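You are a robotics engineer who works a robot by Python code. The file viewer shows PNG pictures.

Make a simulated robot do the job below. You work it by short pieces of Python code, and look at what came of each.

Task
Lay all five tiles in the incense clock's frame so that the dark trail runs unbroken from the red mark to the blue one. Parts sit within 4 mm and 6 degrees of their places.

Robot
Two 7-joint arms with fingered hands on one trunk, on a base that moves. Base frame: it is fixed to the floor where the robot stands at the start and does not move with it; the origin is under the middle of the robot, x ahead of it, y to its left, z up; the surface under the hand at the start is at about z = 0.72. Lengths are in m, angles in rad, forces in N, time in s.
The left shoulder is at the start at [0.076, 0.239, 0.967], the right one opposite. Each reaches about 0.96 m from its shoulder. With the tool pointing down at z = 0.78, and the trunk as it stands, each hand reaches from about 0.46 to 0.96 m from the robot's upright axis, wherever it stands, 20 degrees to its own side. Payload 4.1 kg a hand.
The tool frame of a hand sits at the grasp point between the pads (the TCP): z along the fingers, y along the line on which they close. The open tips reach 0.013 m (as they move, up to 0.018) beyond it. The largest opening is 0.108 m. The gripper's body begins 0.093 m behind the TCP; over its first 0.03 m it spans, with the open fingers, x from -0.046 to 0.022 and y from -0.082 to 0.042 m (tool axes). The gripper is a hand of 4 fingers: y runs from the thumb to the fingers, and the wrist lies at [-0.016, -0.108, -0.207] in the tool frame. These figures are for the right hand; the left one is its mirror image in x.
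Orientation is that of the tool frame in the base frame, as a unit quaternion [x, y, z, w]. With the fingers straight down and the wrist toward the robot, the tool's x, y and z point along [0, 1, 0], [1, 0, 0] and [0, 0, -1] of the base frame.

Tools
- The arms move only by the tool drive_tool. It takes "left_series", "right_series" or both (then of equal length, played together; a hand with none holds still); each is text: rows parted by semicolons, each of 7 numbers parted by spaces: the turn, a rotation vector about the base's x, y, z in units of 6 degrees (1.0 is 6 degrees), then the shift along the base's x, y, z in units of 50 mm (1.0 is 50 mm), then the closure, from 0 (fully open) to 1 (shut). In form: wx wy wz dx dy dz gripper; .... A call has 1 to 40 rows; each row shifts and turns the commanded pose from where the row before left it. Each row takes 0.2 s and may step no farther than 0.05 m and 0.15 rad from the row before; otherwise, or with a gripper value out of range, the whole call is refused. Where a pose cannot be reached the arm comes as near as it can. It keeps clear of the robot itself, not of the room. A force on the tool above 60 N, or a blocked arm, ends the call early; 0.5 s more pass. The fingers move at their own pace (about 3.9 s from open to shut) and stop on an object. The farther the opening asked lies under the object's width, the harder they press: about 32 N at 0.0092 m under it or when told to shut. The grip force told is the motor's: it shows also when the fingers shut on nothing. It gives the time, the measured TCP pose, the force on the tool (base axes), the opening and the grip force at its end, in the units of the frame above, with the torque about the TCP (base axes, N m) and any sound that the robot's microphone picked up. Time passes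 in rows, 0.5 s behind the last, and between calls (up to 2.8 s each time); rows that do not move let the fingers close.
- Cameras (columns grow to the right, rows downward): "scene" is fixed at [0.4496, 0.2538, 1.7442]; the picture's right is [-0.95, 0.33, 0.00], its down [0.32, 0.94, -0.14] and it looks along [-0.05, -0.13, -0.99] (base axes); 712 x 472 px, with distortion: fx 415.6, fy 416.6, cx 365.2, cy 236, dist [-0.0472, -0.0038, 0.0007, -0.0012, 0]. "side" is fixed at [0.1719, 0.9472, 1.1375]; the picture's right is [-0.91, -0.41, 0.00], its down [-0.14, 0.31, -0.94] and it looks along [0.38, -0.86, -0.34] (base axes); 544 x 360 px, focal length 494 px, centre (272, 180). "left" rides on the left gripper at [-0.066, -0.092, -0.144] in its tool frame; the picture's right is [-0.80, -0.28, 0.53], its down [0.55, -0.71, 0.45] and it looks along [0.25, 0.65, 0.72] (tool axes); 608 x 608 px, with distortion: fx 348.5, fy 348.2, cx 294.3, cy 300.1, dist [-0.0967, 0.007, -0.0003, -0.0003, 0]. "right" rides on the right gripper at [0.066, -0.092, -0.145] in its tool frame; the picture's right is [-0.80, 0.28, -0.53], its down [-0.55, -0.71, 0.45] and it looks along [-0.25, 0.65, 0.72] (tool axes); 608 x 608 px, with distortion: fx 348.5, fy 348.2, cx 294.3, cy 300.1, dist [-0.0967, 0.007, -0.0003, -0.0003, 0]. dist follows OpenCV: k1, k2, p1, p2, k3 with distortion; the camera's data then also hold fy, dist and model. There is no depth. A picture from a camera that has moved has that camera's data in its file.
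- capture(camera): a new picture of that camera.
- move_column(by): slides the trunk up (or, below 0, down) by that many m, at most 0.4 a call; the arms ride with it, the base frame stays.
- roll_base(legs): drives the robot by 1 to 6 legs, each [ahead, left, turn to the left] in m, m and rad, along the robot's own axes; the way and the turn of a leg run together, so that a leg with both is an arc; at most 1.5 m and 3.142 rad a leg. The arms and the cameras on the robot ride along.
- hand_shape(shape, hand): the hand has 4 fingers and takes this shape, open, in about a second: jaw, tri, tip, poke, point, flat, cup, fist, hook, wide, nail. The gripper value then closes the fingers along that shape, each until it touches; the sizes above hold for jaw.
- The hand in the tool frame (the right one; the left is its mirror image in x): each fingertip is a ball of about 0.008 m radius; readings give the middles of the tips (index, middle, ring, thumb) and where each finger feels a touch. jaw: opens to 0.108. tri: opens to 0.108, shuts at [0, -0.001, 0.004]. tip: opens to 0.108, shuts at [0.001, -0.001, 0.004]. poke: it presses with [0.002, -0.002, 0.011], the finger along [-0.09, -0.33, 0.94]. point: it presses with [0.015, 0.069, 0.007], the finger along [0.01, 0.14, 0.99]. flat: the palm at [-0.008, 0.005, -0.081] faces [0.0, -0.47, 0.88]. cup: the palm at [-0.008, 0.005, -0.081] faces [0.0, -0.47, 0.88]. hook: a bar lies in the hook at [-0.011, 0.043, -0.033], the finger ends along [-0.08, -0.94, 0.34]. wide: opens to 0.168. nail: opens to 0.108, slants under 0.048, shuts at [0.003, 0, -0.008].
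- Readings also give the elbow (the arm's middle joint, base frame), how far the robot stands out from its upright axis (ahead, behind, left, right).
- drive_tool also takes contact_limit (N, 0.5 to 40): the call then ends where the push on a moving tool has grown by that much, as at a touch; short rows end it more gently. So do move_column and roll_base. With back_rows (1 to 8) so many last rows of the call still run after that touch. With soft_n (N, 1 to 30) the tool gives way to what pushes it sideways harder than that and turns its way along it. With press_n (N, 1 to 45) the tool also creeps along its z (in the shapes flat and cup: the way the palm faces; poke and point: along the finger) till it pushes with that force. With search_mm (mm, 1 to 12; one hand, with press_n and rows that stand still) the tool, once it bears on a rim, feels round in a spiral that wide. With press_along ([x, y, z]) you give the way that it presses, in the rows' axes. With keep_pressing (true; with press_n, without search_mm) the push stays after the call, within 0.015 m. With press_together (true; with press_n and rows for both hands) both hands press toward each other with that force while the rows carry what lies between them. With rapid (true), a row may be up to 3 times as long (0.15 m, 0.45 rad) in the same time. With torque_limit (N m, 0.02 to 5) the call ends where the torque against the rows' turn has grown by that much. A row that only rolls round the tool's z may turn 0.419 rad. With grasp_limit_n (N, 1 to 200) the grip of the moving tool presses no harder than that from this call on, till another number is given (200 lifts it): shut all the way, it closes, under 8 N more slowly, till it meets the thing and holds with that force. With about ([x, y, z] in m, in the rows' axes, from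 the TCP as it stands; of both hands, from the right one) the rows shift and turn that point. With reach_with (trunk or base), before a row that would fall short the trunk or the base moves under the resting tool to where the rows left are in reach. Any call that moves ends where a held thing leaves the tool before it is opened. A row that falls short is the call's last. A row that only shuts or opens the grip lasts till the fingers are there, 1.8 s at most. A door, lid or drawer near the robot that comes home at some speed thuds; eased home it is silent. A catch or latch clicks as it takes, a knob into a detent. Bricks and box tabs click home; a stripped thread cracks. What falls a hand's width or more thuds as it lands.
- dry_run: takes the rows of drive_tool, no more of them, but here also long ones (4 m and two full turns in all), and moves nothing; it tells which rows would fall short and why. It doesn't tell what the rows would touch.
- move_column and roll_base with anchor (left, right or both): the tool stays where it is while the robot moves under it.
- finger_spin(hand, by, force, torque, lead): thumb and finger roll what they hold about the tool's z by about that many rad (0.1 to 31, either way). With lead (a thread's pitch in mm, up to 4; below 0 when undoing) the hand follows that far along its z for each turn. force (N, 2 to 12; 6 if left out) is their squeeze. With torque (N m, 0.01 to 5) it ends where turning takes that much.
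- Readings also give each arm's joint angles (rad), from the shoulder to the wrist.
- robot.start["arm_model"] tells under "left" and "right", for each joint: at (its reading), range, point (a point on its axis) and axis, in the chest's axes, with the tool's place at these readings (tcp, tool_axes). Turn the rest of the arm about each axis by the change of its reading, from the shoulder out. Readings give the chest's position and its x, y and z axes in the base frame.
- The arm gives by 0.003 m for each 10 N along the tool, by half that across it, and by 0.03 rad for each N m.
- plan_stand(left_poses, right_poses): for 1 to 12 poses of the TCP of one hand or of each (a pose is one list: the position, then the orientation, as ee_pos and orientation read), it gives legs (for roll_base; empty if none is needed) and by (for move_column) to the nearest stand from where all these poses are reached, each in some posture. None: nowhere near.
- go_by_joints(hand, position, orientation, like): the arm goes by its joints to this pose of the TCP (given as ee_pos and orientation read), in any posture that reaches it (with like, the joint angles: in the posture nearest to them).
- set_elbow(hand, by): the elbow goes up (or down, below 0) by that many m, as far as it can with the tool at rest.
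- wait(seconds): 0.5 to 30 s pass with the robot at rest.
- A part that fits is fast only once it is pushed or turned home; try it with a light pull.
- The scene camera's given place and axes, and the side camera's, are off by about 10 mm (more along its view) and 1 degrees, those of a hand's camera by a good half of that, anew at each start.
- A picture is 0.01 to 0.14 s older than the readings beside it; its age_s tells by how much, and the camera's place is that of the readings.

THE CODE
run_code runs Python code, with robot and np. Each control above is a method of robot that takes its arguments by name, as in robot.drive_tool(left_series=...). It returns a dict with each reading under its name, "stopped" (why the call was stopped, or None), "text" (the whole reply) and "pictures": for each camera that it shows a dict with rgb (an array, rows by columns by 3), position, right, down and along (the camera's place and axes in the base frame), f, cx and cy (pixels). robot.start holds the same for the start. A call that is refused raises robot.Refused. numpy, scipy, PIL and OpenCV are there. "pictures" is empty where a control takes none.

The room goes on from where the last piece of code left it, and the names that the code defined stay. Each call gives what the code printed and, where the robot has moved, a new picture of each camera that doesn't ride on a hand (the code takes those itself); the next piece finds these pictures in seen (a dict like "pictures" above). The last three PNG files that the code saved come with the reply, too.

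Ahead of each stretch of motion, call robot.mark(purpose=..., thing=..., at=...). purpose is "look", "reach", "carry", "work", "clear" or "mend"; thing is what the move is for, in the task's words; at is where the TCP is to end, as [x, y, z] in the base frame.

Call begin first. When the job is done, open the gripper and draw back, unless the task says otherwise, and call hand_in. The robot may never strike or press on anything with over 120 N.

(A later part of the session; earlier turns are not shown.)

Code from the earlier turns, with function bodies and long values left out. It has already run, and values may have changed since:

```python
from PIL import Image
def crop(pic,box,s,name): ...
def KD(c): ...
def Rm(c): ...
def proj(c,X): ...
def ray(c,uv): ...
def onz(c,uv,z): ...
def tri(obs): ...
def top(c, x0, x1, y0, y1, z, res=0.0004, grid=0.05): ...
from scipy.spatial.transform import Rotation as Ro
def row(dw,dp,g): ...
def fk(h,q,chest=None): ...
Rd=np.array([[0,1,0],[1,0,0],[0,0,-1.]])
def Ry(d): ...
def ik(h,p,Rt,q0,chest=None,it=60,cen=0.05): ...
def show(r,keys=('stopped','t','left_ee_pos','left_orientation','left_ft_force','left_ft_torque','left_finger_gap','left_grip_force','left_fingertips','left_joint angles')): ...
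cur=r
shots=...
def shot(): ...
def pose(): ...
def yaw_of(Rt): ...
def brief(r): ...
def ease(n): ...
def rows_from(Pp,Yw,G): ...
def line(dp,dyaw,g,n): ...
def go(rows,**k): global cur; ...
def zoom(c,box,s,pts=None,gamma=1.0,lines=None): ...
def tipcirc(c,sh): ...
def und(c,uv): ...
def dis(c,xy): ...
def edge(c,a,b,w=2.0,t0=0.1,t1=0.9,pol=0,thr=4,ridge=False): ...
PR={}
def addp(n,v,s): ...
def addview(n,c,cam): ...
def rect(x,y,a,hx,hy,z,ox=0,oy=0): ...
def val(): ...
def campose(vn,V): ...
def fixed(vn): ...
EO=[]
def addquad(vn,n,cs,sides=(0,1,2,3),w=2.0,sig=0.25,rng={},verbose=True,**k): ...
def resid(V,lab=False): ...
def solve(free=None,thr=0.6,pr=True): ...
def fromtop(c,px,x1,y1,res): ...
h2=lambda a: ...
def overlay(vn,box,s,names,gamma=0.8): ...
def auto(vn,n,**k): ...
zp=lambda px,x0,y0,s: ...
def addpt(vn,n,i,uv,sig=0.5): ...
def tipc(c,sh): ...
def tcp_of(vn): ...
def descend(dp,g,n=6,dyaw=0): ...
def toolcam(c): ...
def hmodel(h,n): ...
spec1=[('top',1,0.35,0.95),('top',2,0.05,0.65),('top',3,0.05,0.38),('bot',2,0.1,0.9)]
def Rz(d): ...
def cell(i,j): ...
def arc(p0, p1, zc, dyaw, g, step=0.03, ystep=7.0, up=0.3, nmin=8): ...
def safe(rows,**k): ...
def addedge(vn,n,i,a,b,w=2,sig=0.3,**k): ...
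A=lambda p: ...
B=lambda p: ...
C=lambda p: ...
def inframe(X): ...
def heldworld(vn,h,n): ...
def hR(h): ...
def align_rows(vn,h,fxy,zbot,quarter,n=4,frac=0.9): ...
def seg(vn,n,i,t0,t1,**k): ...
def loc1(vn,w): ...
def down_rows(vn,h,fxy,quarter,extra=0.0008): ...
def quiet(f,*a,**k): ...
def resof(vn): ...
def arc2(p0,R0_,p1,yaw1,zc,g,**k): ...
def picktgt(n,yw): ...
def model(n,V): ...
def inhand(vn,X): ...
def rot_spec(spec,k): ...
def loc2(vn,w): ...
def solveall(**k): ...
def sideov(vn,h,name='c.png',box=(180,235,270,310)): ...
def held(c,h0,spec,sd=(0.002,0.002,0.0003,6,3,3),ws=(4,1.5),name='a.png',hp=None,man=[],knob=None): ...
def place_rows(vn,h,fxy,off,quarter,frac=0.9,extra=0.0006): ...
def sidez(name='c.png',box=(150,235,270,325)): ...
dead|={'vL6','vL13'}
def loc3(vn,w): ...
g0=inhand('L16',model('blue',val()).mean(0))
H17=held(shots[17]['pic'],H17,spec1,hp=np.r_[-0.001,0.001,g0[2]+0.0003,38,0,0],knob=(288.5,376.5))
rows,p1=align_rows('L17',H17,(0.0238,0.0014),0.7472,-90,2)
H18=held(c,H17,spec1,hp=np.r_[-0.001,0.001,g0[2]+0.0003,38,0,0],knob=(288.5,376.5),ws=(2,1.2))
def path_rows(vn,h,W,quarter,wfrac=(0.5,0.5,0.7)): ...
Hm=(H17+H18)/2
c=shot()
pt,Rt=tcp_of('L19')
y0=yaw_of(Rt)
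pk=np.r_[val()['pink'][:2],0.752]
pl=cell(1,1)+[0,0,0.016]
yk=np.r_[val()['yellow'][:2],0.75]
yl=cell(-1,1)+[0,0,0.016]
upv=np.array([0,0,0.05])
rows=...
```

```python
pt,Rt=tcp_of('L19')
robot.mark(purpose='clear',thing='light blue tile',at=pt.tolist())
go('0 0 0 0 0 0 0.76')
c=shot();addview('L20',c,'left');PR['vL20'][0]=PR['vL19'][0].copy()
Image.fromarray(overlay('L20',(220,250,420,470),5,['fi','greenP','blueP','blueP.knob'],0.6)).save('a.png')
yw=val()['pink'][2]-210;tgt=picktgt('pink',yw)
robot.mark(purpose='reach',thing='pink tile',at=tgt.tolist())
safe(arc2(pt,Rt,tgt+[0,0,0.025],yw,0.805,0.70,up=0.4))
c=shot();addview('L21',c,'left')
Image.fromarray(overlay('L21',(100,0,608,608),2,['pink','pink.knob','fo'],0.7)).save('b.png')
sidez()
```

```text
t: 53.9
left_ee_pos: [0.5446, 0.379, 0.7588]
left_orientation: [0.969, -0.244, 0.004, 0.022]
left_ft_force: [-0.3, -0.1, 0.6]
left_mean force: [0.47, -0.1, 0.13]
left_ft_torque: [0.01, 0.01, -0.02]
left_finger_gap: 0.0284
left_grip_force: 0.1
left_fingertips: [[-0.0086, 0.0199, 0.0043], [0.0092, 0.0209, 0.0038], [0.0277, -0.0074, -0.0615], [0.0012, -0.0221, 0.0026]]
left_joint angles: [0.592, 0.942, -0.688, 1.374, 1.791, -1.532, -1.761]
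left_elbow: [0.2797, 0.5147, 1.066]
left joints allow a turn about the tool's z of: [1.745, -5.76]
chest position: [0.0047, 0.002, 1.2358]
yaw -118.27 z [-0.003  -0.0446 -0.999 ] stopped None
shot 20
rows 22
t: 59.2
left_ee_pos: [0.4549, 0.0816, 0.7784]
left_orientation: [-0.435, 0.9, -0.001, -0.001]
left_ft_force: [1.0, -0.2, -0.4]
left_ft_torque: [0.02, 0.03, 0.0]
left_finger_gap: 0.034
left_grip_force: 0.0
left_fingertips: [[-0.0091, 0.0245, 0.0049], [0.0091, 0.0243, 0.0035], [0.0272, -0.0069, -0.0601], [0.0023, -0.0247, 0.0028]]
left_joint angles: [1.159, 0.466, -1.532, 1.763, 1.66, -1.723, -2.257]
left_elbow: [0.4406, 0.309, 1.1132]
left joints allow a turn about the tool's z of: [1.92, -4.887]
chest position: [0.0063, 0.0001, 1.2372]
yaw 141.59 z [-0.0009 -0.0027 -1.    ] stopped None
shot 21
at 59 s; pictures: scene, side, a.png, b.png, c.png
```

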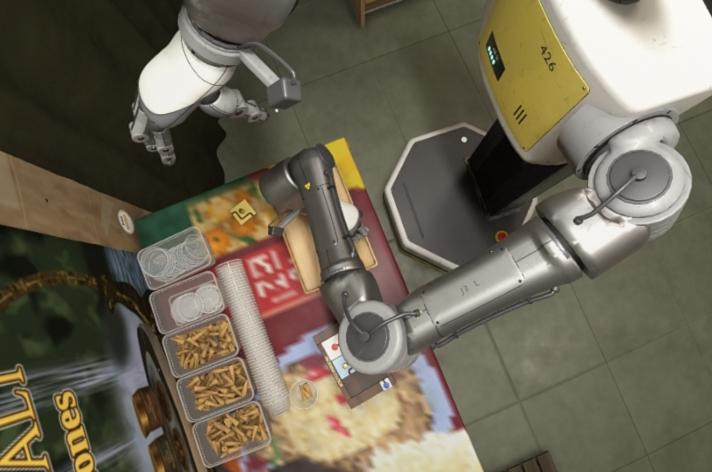

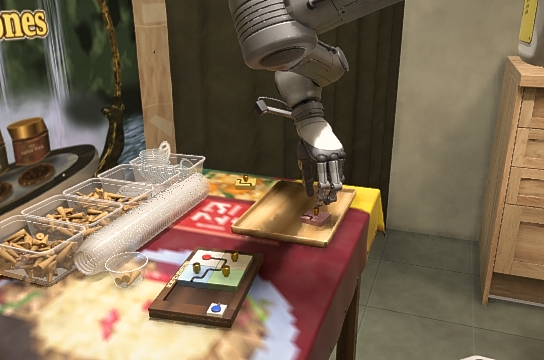

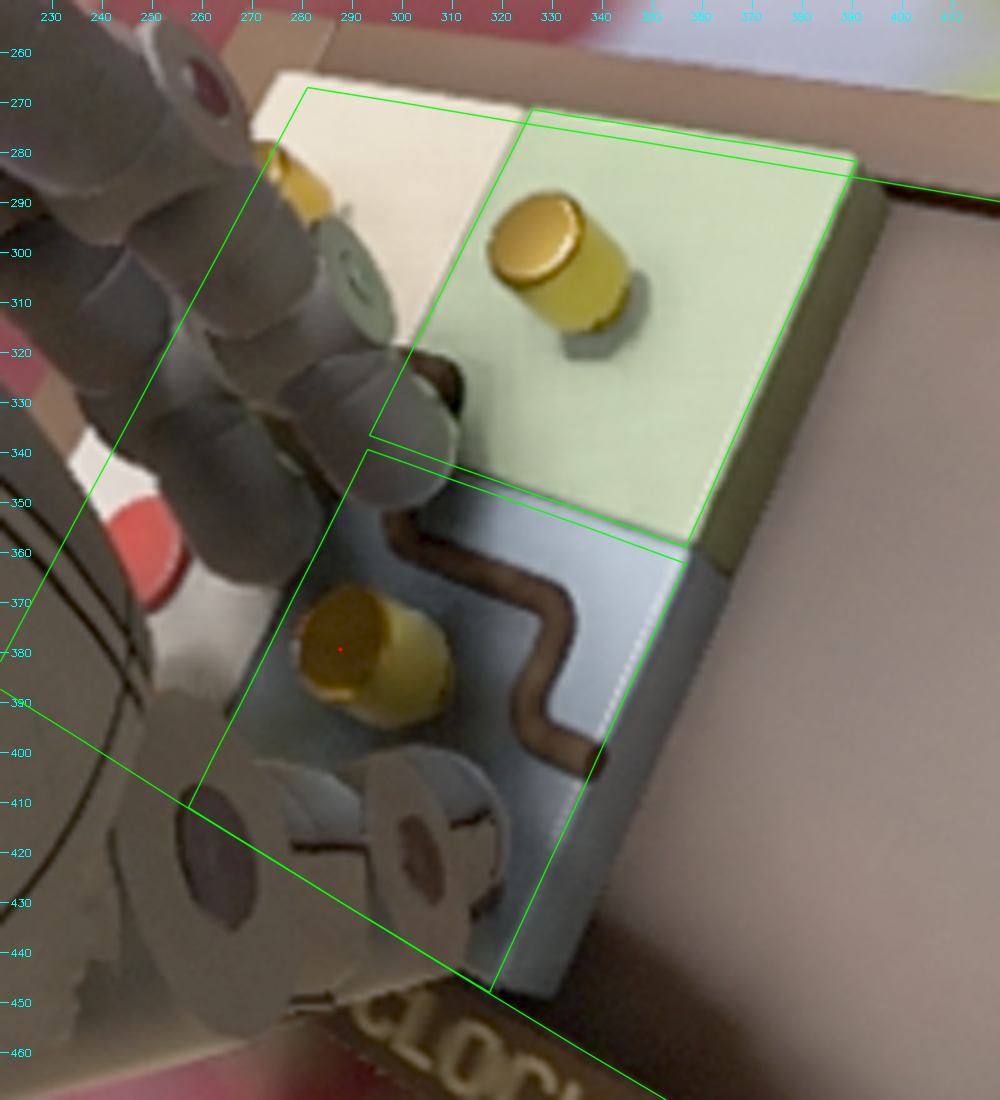

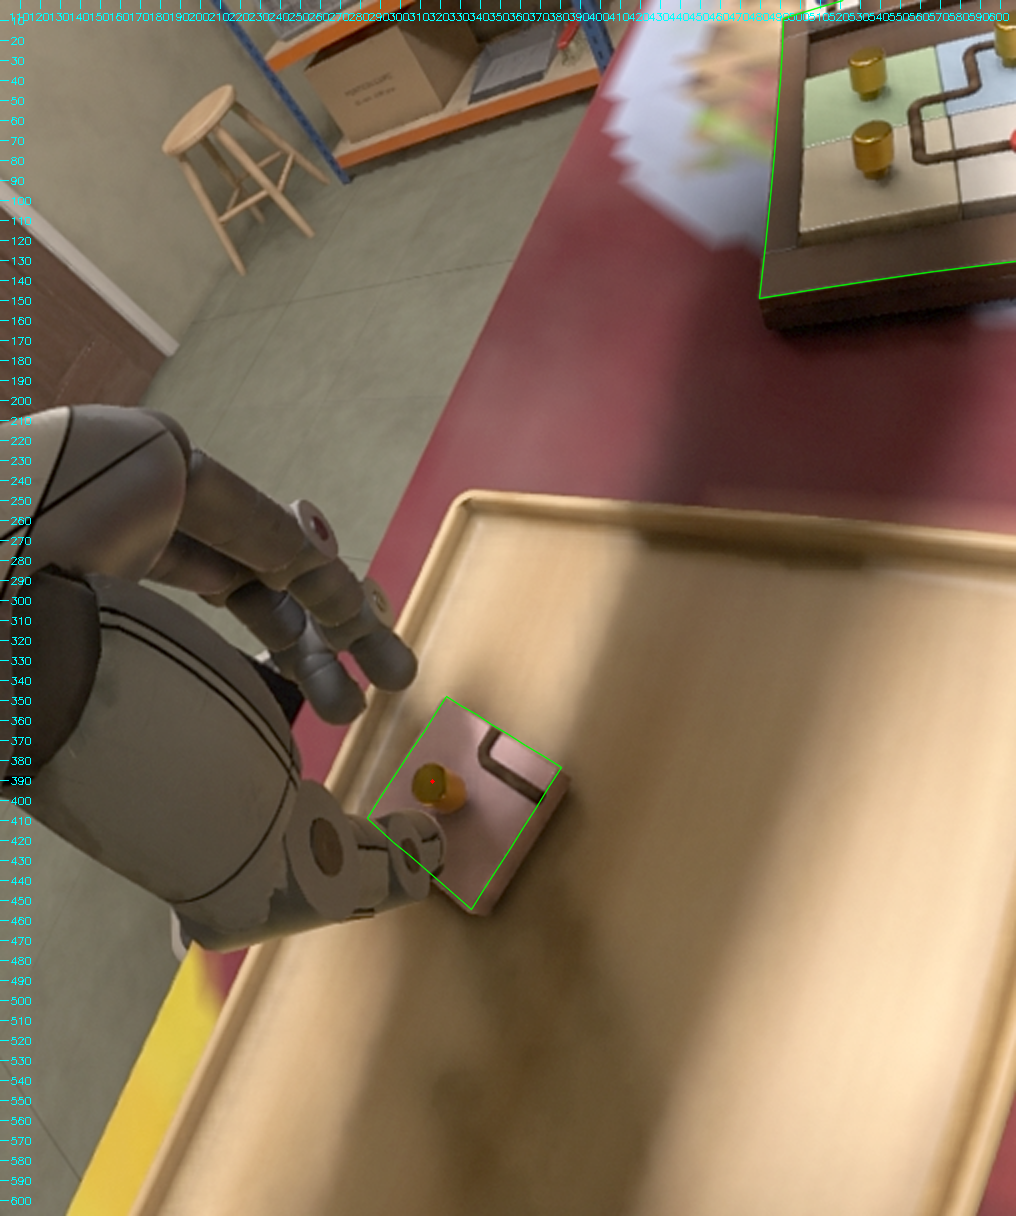

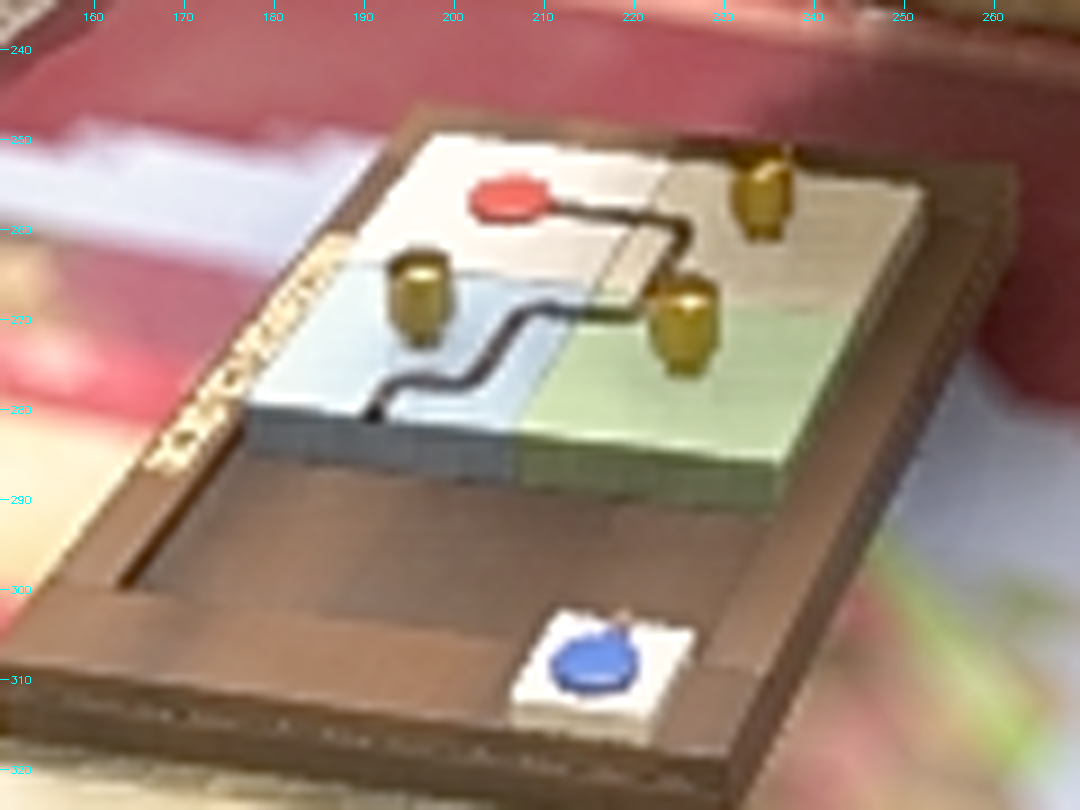

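```python
EO[:]=[e for e in EO if e[0] not in('L18','L19')];dead|={'vL18','vL19'}
addp('green2P',val()['greenP'],np.array([0.001,0.001,1]))
def loc4(vn,w):
    seg(vn,'creamP',2,0.08,0.92,w=w);seg(vn,'green2P',2,0.08,0.92,w=w);seg(vn,'green2P',3,0.08,0.92,w=w);seg(vn,'green2P.bot',3,0.15,0.92,w=w)
    seg(vn,'creamP',1,0.75,0.95,w=w,sig=0.5);seg(vn,'fo',2,0.4,0.97,w=w,thr=2,sig=0.4,pol=-1);seg(vn,'fo',3,0.35,0.97,w=w,sig=0.5,pol=-1)
    seg(vn,'fi',3,0.3,0.95,ridge=True,w=w,sig=0.4);seg(vn,'blueP.bot',3,0.05,0.9,w=w);seg(vn,'blueP',3,0.05,0.8,w=w,thr=2)
quiet(loc4,'L20',2);addpt('L20','blueP.knob',0,zp((342,640),220,250,5),0.5)
for w in (3,1.5):
    quiet(auto,'L21','pink',w=w,sides=(2,3,0),rng={2:(0.1,0.9),3:(0.05,0.95),0:(0.05,0.9)},thr=2.5)
    quiet(seg,'L21','fo',2,0.03,0.5,w=w,sig=0.5,thr=2);quiet(seg,'L21','creamP',1,0.1,0.9,w=w,sig=0.4);quiet(seg,'L21','creamP',2,0.1,0.9,w=w,sig=0.4)
    quiet(solve,['vL21'])
solveall(thr=1.0,pr=False);resof('L20');resof('L21')
print(inframe(model('blueP',val())).round(4));print(inframe(model('green2P',val())).round(4))
KN=np.array([-0.0005,0.0007,-0.0160])
pt,Rt=tcp_of('L21');tgt=picktgt('pink',yaw_of(Rt));print(tgt-pt)
assert np.abs((tgt-pt)[:2]).max()<0.003
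go(descend(tgt-pt,0.73,4)+'; 0 0 0 0 0 0 0.73; 0 0 0 0 0 0 1; 0 0 0 0 0 0 1',grasp_limit_n=8)
c=shot();addview('L22',c,'left');PR['vL22'][0]=PR['vL21'][0].copy()
pt,Rt=tcp_of('L22');g0=inhand('L22',model('pink',val()).mean(0));print(pt,tgt,g0)
hp=np.r_[g0[:2],(g0[2]+KN[2])/2,(val()['pink'][2]-yaw_of(Rt))%360,0,0]
H22=held(c,hp,rot_spec(spec1,2),ws=(5,1.5))
```

```text
cost 144.32036538776305 626
  res ('L5', 'fo', 1) [1.68 0.02]
  res ('L5', 'fi', 0) [ 0.34 -1.66]
  res ('D', 'green.bot', 'p0') [-0.02 -1.01]
  res ('tip', '', 0) [ 0.9  -1.39]
  res ('tip', '', 0) [-1.69 -0.2 ]
[('creamP', 2, [0.0, -0.1]), ('green2P', 2, [-0.0, 0.0]), ('green2P', 3, [0.1, 0.1]), ('green2P.bot', 3, [-0.1, -0.0]), ('creamP', 1, [-0.0, 0.1]), ('fo', 2, [0.0, 0.1]), ('fo', 3, [-0.0, -0.3]), ('fi', 3, [0.1, 0.1]), ('blueP.bot', 3, [0.0, 0.2]), ('blueP', 3, [0.1, -0.5]), ('blueP.knob', 'p0', [0.1, 0.0])]
[('pink', 2, [-0.0, 0.1]), ('pink', 3, [0.9, -0.7]), ('pink', 0, [-0.5, 0.7]), ('fo', 2, [-0.1, -0.2]), ('creamP', 1, [-0.0, 0.0]), ('creamP', 2, [0.2, -0.0])]
[[ 0.0459  0.0231  0.7451]
 [ 0.0459 -0.0231  0.7451]
 [-0.0003 -0.0232  0.7451]
 [-0.0004  0.023   0.7451]]
[[-0.0014  0.0227  0.7451]
 [-0.001  -0.0236  0.7451]
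 [-0.0472 -0.024   0.7451]
 [-0.0476  0.0223  0.7451]]
[ 0.00064666 -0.0010106  -0.02587922]
t: 62.6
left_ee_pos: [0.4561, 0.0804, 0.7517]
left_orientation: [-0.435, 0.9, -0.001, -0.001]
left_ft_force: [0.0, -0.1, -0.4]
left_mean force: [0.08, 0.27, 0.2]
left_ft_torque: [0.01, 0.01, 0.0]
left_finger_gap: 0.0057
left_grip_force: 5.5
left_fingertips: [[-0.0088, 0.0051, 0.0039], [0.0105, 0.0065, 0.0039], [0.0271, -0.0071, -0.0664], [-0.0004, -0.0136, 0.0035]]
left_touch: [[-0.0044, 0.0031, 0.0042], [0.0054, 0.0031, 0.0044], -, [0.0011, -0.0073, 0.0028]]
left_joint angles: [1.127, 0.436, -1.557, 1.702, 1.62, -1.703, -2.29]
left_elbow: [0.4334, 0.3057, 1.1013]
left joints allow a turn about the tool's z of: [1.92, -4.887]
chest position: [0.0063, 0.0002, 1.2372]
yaw 141.59 z [-0.0009 -0.0027 -1.    ] stopped None
shot 22
[0.45538437 0.07961588 0.75317428] [0.45468365 0.08033952 0.75261091] [ 0.00054248  0.00053664 -0.01656295]
held [ -0.0018   0.0007  -0.0158 214.3471  -3.2185   4.2327] +- [0.0002 0.0001 0.0003 0.4574 0.8098 0.8474]
[('top', 3, 0.62), ('top', 0, 0.48), ('top', 1, 1.0), ('bot', 0, 1.0)] [[0.53, 0.37], [0.23, -0.17], [0.06, 0.78], [-0.32, 0.31]]
at 63 s; pictures: scene, side, a.png
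```

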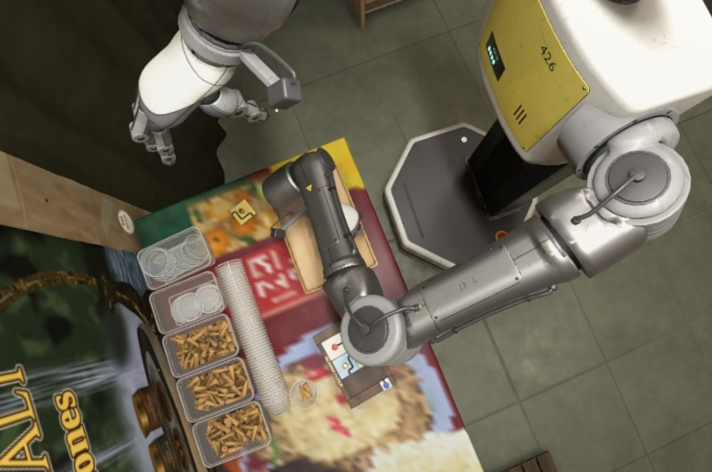

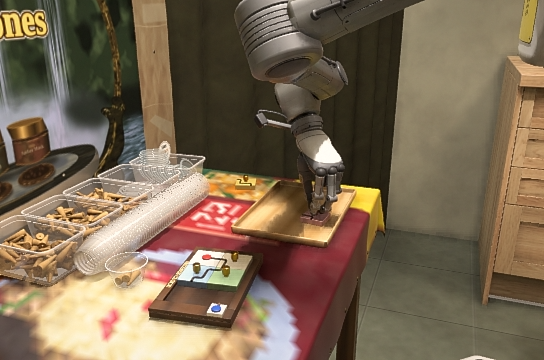

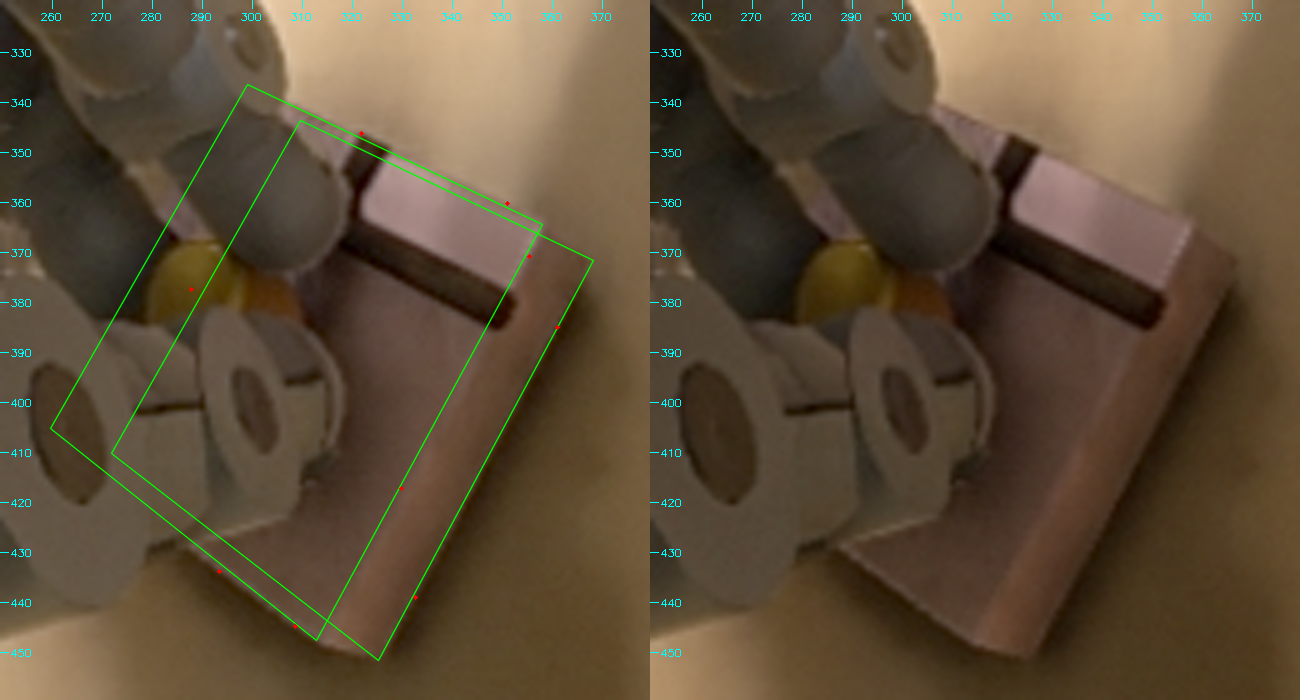

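```python
pt,Rt=tcp_of('L22');yw=val()['frame'][2]+180-216.0
tgt=cell(1,1)-Rz(yw)@H22[:3];print(tgt,yw)
robot.mark(purpose='carry',thing='pink tile',at=tgt.tolist())
safe(arc2(pt,Rt,tgt+[0,0.0,0.018],yw,0.808,1,ynow=-218,ystep=8.3))
c=shot();addview('L23',c,'left')
H23=held(c,H22,rot_spec(spec1,2),hp=np.r_[-0.001,0.001,-0.016,216,0,2],ws=(5,1.5))
Image.fromarray(overlay('L23',(150,150,608,608),2.5,['fo','fi','stile','creamP','green2P','blueP','blueP.knob'],0.6)).save('b.png')
sidez(box=(140,235,270,335))
```

```text
[0.53979016 0.42368178 0.76085038] -25.033838347483368
rows 35
t: 70.1
left_ee_pos: [0.5386, 0.4261, 0.7787]
left_orientation: [0.842, 0.54, -0.001, 0.001]
left_ft_force: [0.7, -0.6, -2.3]
left_ft_torque: [0.01, 0.02, 0.02]
left_finger_gap: 0.0035
left_grip_force: 8.0
left_fingertips: [[-0.0088, 0.0051, 0.0039], [0.0086, 0.0082, 0.0037], [0.027, -0.0042, -0.0703], [-0.0001, -0.0122, 0.0037]]
left_touch: [[-0.0036, 0.0025, 0.0039], [0.0046, 0.0036, 0.0045], -, [0.0001, -0.0057, 0.0028]]
left_joint angles: [0.353, 1.36, -1.011, 1.904, 0.731, -0.424, 0.574]
left_elbow: [0.1667, 0.601, 1.1493]
left joints allow a turn about the tool's z of: [0.175, -1.92]
chest position: [0.0036, 0.0017, 1.2345]
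yaw -24.65 z [-0.0006 -0.0028 -1.    ] stopped None
shot 23
held [ -0.002    0.0009  -0.0157 215.0554   0.4589   3.5053] +- [0.0002 0.0001 0.0003 0.5475 0.9456 0.9294]
[('top', 3, 0.78), ('top', 0, 0.84), ('top', 1, 1.0), ('bot', 0, 1.0)] [[0.19, 0.39], [0.16, 0.03], [0.21, 0.33], [-0.16, -0.02]]
at 70 s; pictures: scene, side, a.png, b.png, c.png
```

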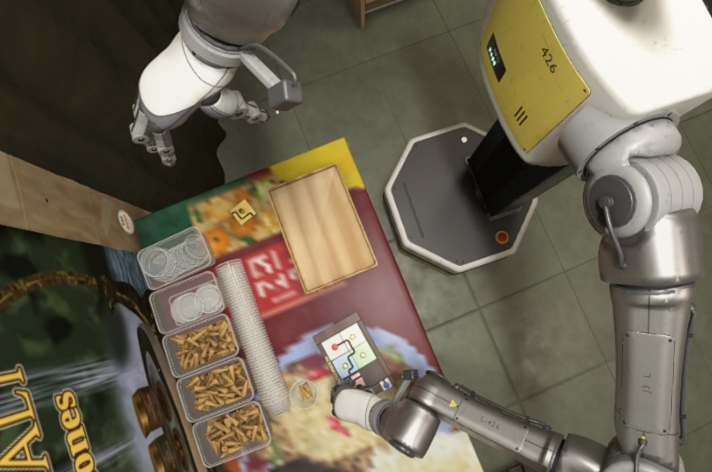

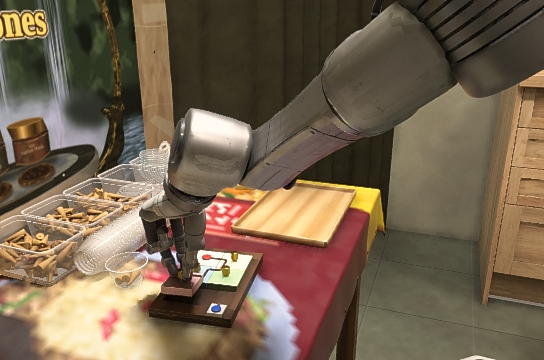

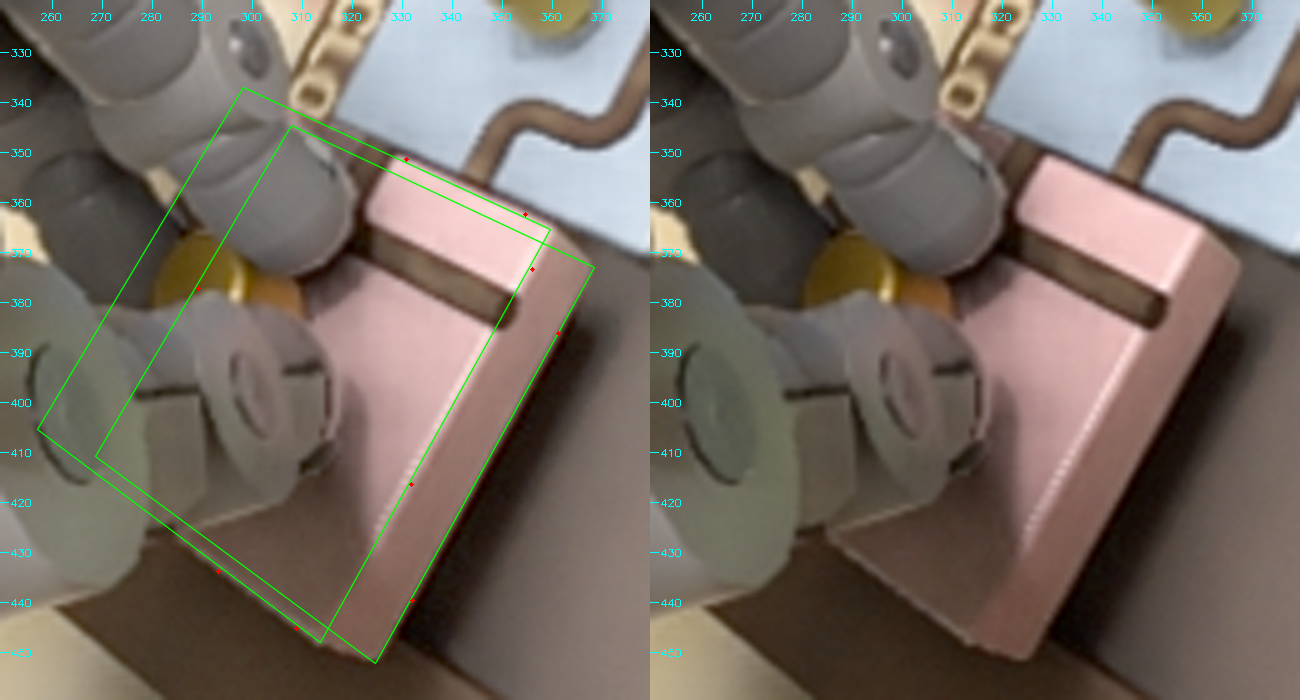

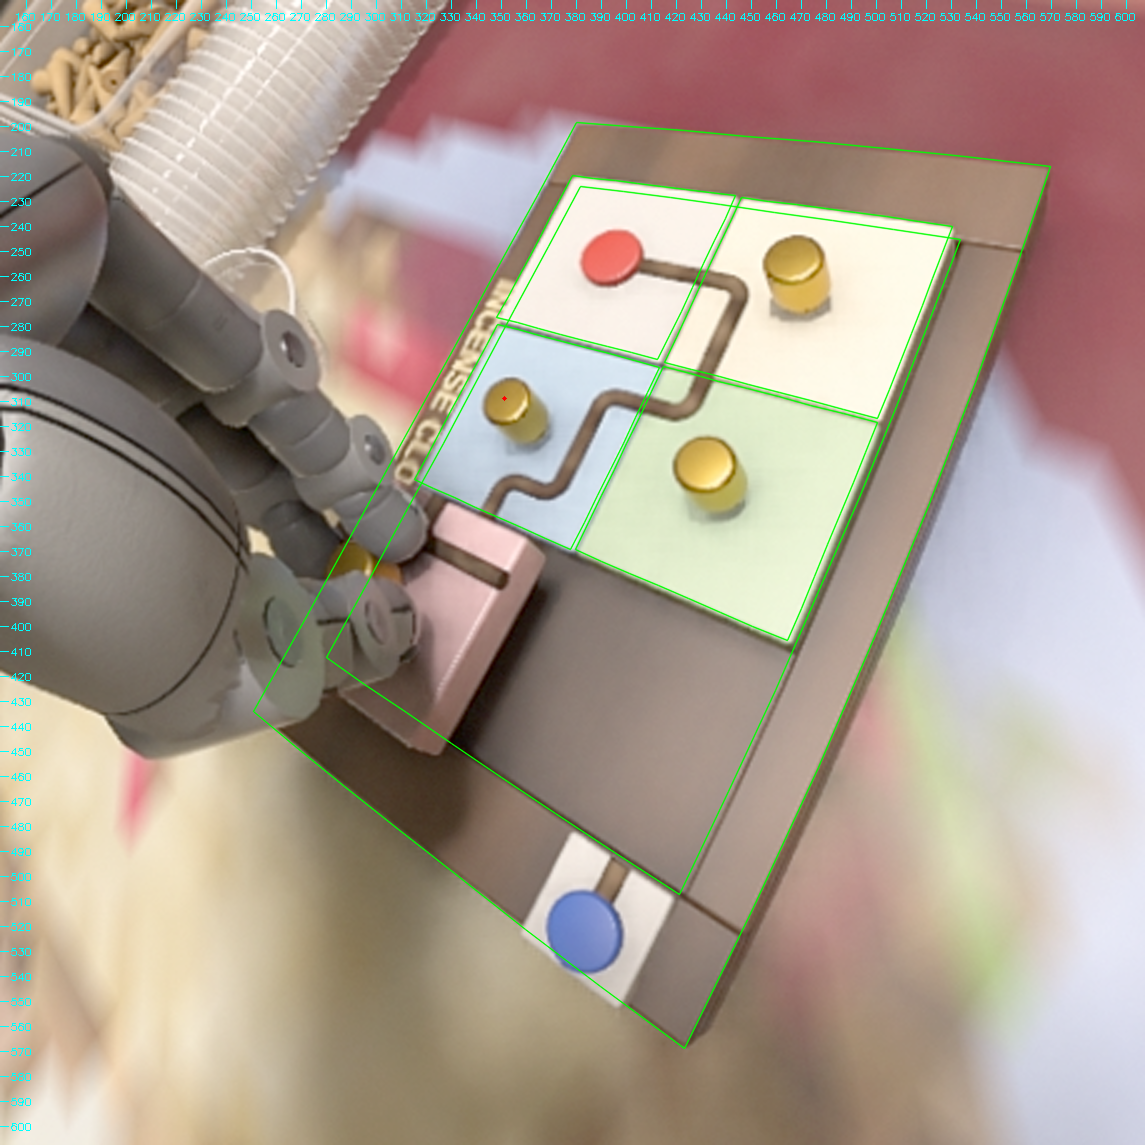

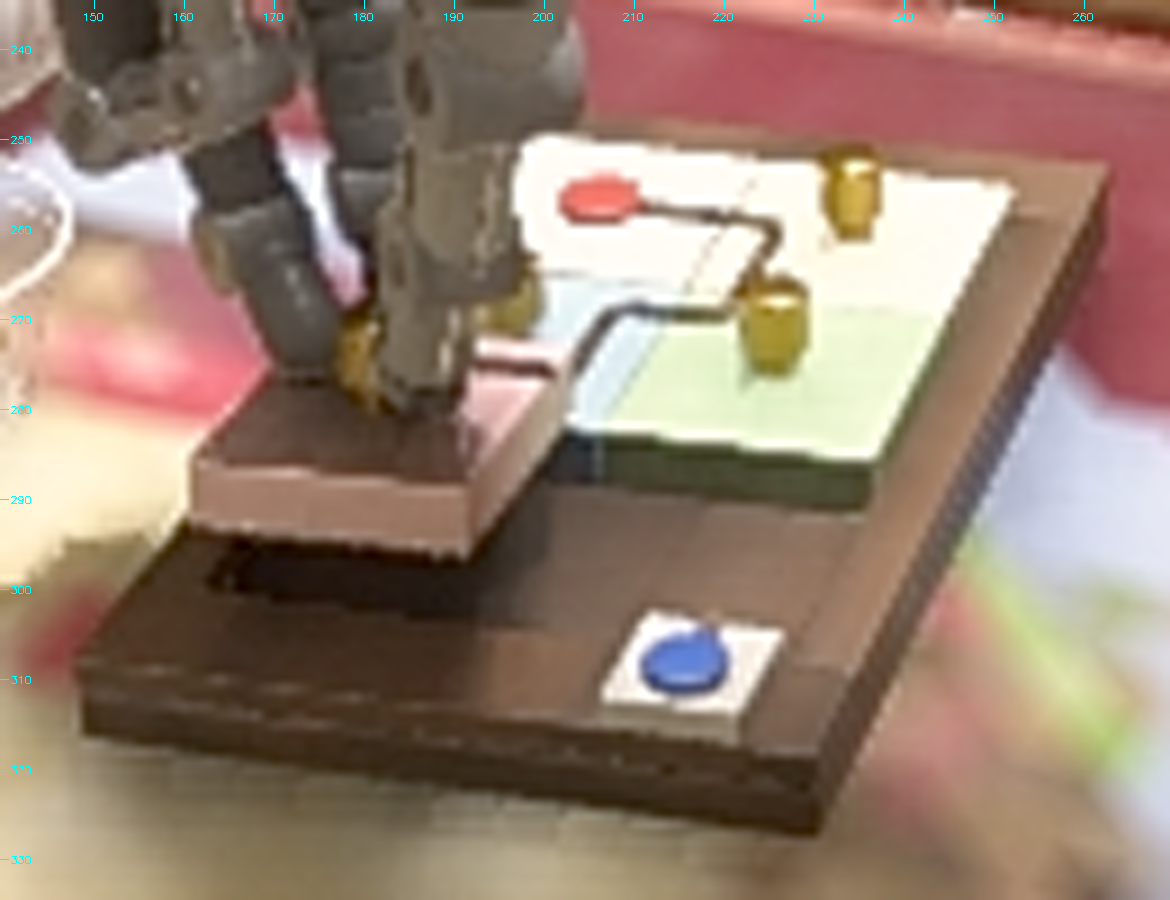

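```python
def loc5(vn,w):
    seg(vn,'stile',1,0.08,0.92,w=w);seg(vn,'stile',0,0.3,0.95,w=w);seg(vn,'creamP',1,0.08,0.92,w=w);seg(vn,'creamP',2,0.08,0.92,w=w)
    seg(vn,'green2P',2,0.08,0.92,w=w);seg(vn,'green2P',3,0.08,0.92,w=w)
    seg(vn,'fo',1,0.03,0.95,w=w,thr=2,sig=0.4);seg(vn,'fo',3,0.42,0.93,w=w,thr=2)
    solve(['v'+vn])
quiet(loc5,'L23',4);quiet(loc5,'L23',1.5)
seg('L23','blueP',3,0.03,0.95,w=1.5);seg('L23','fi',2,0.7,0.97,w=2.5,ridge=True,sig=0.5,thr=1)
solveall(thr=1.0,pr=False);resof('L23');V=val();print({k:V[k].round(4) for k in ['s','zs','zr','th','kh','frame','fi','left','bias_left']})
c=shots[23]['pic']
H23=held(c,H23,rot_spec(spec1,2),hp=np.r_[-0.001,0.001,-0.016,216,0,2],ws=(2,1.2),knob=(289.3,376.5))
pt,Rt=tcp_of('L23');print(pt,yaw_of(Rt))
print('held bottom',inframe(heldworld('L23',H23,'bot')).round(4));print(inframe(model('blueP',val())).round(4));print(inframe(model('green2P',val())).round(4))
sideov('L23',H23,box=(145,255,235,330))
Image.fromarray(overlay('L23',(240,330,480,580),4.5,['fo','fi','green2P','blueP'],0.5)).save('b.png')
```

```text
L23 blueP 3 0.88 0.12
L23 fi 2 1.0 0.06
cost 147.27202534652 658
  res ('L5', 'fo', 1) [1.76 0.1 ]
  res ('L5', 'fi', 0) [ 0.2  -1.83]
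  res ('D', 'green.bot', 'p0') [-0.03 -1.01]
  res ('tip', '', 0) [ 0.9  -1.43]
  res ('tip', '', 0) [-1.68 -0.21]
[('stile', 1, [-0.1, -0.1]), ('stile', 0, [0.1, 0.2]), ('creamP', 1, [0.0, -0.0]), ('creamP', 2, [-0.1, -0.1]), ('green2P', 2, [-0.0, 0.1]), ('green2P', 3, [0.1, 0.1]), ('fo', 1, [0.1, -0.1]), ('fo', 3, [0.1, -0.3]), ('blueP', 3, [-0.1, -0.1]), ('fi', 2, [0.3, 0.3])]
{'s': array([0.0462]), 'zs': array([0.745]), 'zr': array([0.7385]), 'th': array([0.0111]), 'kh': array([0.0155]), 'frame': array([ 0.524 ,  0.3733, 10.9705]), 'fi': array([0.0481, 0.0722]), 'left': array([ 0.0012, -0.0015,  0.0035, -0.0032,  0.0025, -0.0003]), 'bias_left': array([0.3243])}
held [ -0.002    0.0008  -0.0157 215.2695   0.9161   3.9673] +- [0.0002 0.0001 0.0003 0.4727 0.7529 0.7663]
[('top', 3, 0.8), ('top', 0, 0.84), ('top', 1, 1.0), ('bot', 0, 1.0)] [[0.18, 0.32], [0.14, 0.09], [0.27, 0.3], [-0.23, 0.06], [0.0, -0.21]]
[0.54042979 0.42567774 0.77837556] -24.761269345547973
held bottom [[0.0011 0.0277 0.7515]
 [0.0016 0.0739 0.7538]
 [0.0477 0.0735 0.7516]
 [0.0473 0.0274 0.7493]]
[[ 0.0459  0.0231  0.745 ]
 [ 0.0459 -0.0231  0.745 ]
 [-0.0003 -0.0232  0.745 ]
 [-0.0003  0.0231  0.745 ]]
[[-0.0014  0.0228  0.745 ]
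 [-0.001  -0.0234  0.745 ]
 [-0.0472 -0.0238  0.745 ]
 [-0.0476  0.0224  0.745 ]]
at 70 s; pictures: a.png, c.png, b.png
```

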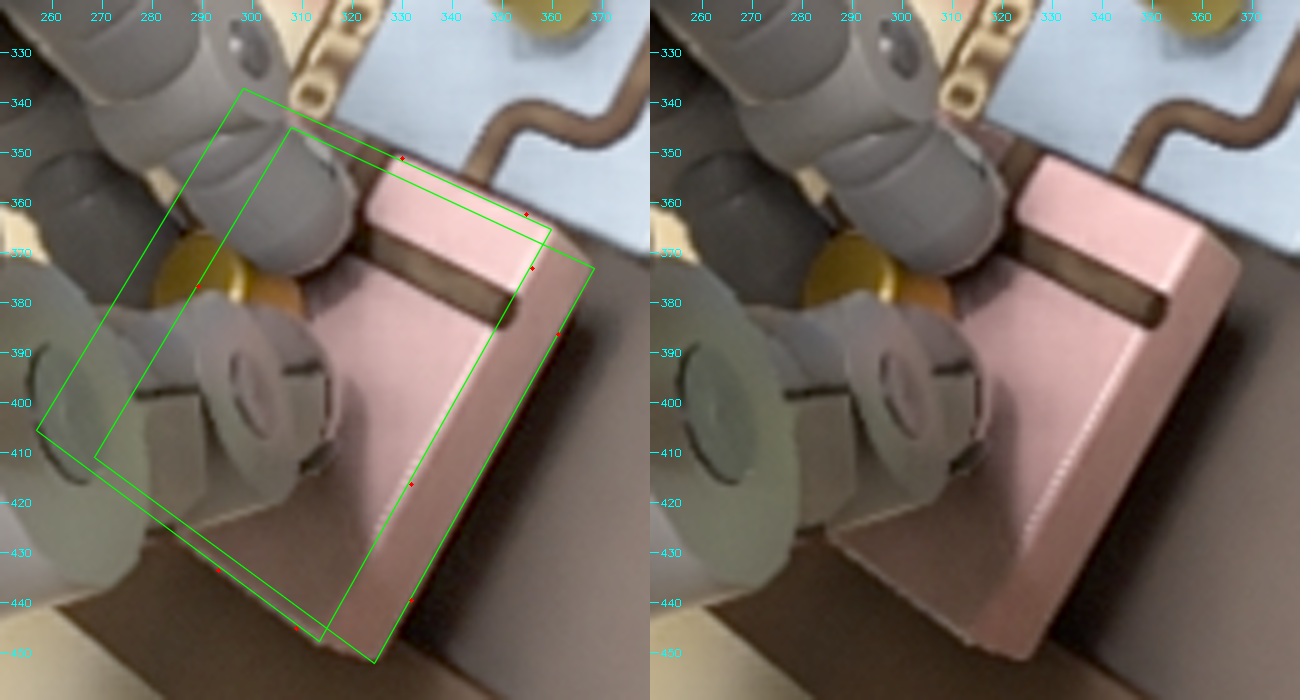

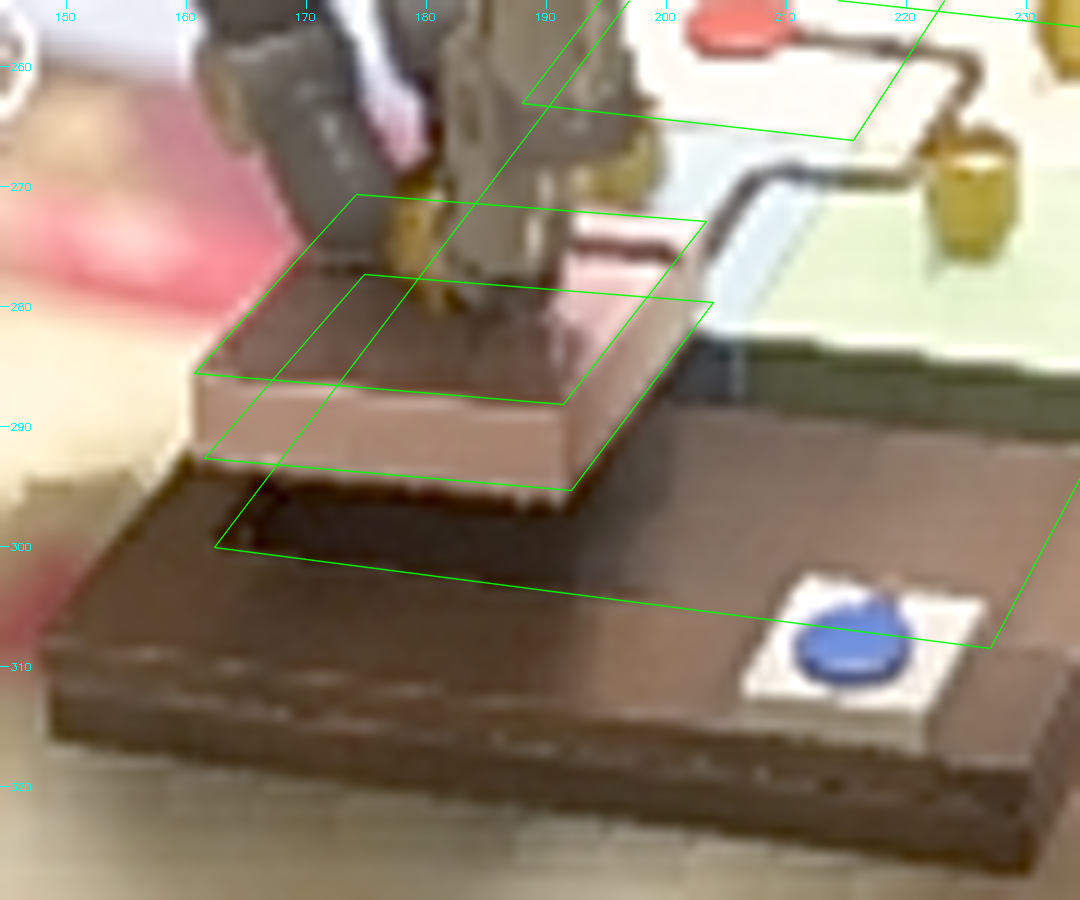

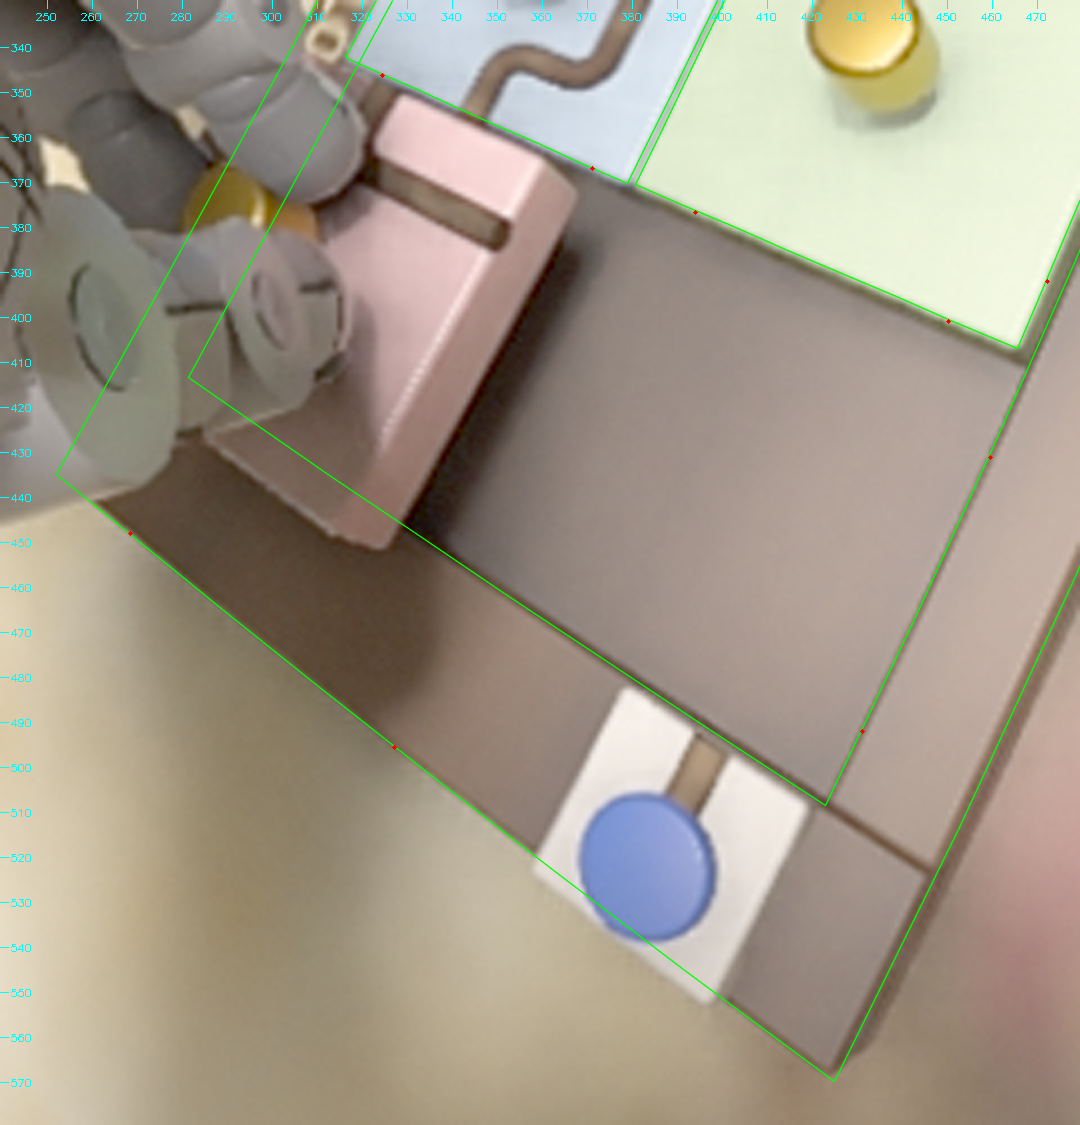

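```python
rows,p1=align_rows('L23',H23,(0.0226,0.0480),0.7468,180,2)
go(rows);c=shot();addview('L24',c,'left');PR['vL24'][0]=PR['vL23'][0].copy()
quiet(loc5,'L24',4);quiet(loc5,'L24',1.5);resof('L24')
H24=held(c,H23,rot_spec(spec1,2),hp=np.r_[-0.001,0.001,-0.016,216,0,2],ws=(1.5,1.2),knob=(289.3,376.5))
pt,Rt=tcp_of('L24');print(pt,p1,yaw_of(Rt))
print('held bottom',inframe(heldworld('L24',H24,'bot')).round(4));print('held bottom old',inframe(heldworld('L24',H23,'bot')).round(4))
sidez(box=(140,235,270,335))
```

```text
dp [-0.0026 -0.0019 -0.0046] w deg [-2.05 -2.88  0.47]
t: 71.8
left_ee_pos: [0.5368, 0.4226, 0.7719]
left_orientation: [0.839, 0.543, 0.008, 0.029]
left_ft_force: [-0.2, 0.6, -1.2]
left_ft_torque: [-0.03, 0.0, -0.03]
left_finger_gap: 0.0039
left_grip_force: 8.1
left_fingertips: [[-0.0088, 0.0051, 0.0039], [0.0093, 0.0074, 0.0035], [0.027, -0.0042, -0.0703], [-0.0003, -0.0133, 0.0034]]
left_touch: [[-0.0042, 0.0032, 0.0035], [0.0044, 0.0044, 0.0039], -, [0.0002, -0.0057, 0.0035]]
left_joint angles: [0.267, 1.333, -0.944, 1.892, 0.646, -0.367, 0.614]
left_elbow: [0.1499, 0.6019, 1.1342]
left joints allow a turn about the tool's z of: [0.175, -2.094]
chest position: [0.0036, 0.0017, 1.2345]
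yaw -24.18 z [ 0.0449 -0.04   -0.9982] stopped None
shot 24
[('stile', 1, [-0.1, -0.0]), ('stile', 0, [0.1, 0.2]), ('creamP', 1, [0.0, -0.1]), ('creamP', 2, [0.0, -0.1]), ('green2P', 2, [0.1, 0.1]), ('green2P', 3, [-0.0, 0.0]), ('fo', 1, [0.2, -0.1]), ('fo', 3, [0.0, -0.1])]
held [ -0.0023   0.0011  -0.0157 215.3019   1.0956   4.8174] +- [0.0002 0.0001 0.0003 0.4893 0.7591 0.777 ]
[('top', 3, 0.75), ('top', 0, 0.84), ('top', 1, 1.0), ('bot', 0, 1.0)] [[0.29, 0.12], [-0.0, 0.13], [0.22, 0.37], [-0.19, 0.1], [0.14, -0.34]]
[0.53816225 0.42157207 0.77300887] [0.53778508 0.42373321 0.77372839] -24.308169612650445
held bottom [[-0.0008  0.0232  0.746 ]
 [-0.0008  0.0694  0.7468]
 [ 0.0454  0.0694  0.7461]
 [ 0.0455  0.0232  0.7453]]
held bottom old [[-0.0006  0.0227  0.7461]
 [-0.0006  0.0689  0.7464]
 [ 0.0456  0.0689  0.7461]
 [ 0.0456  0.0227  0.7458]]
at 72 s; pictures: scene, side, a.png, c.png
```

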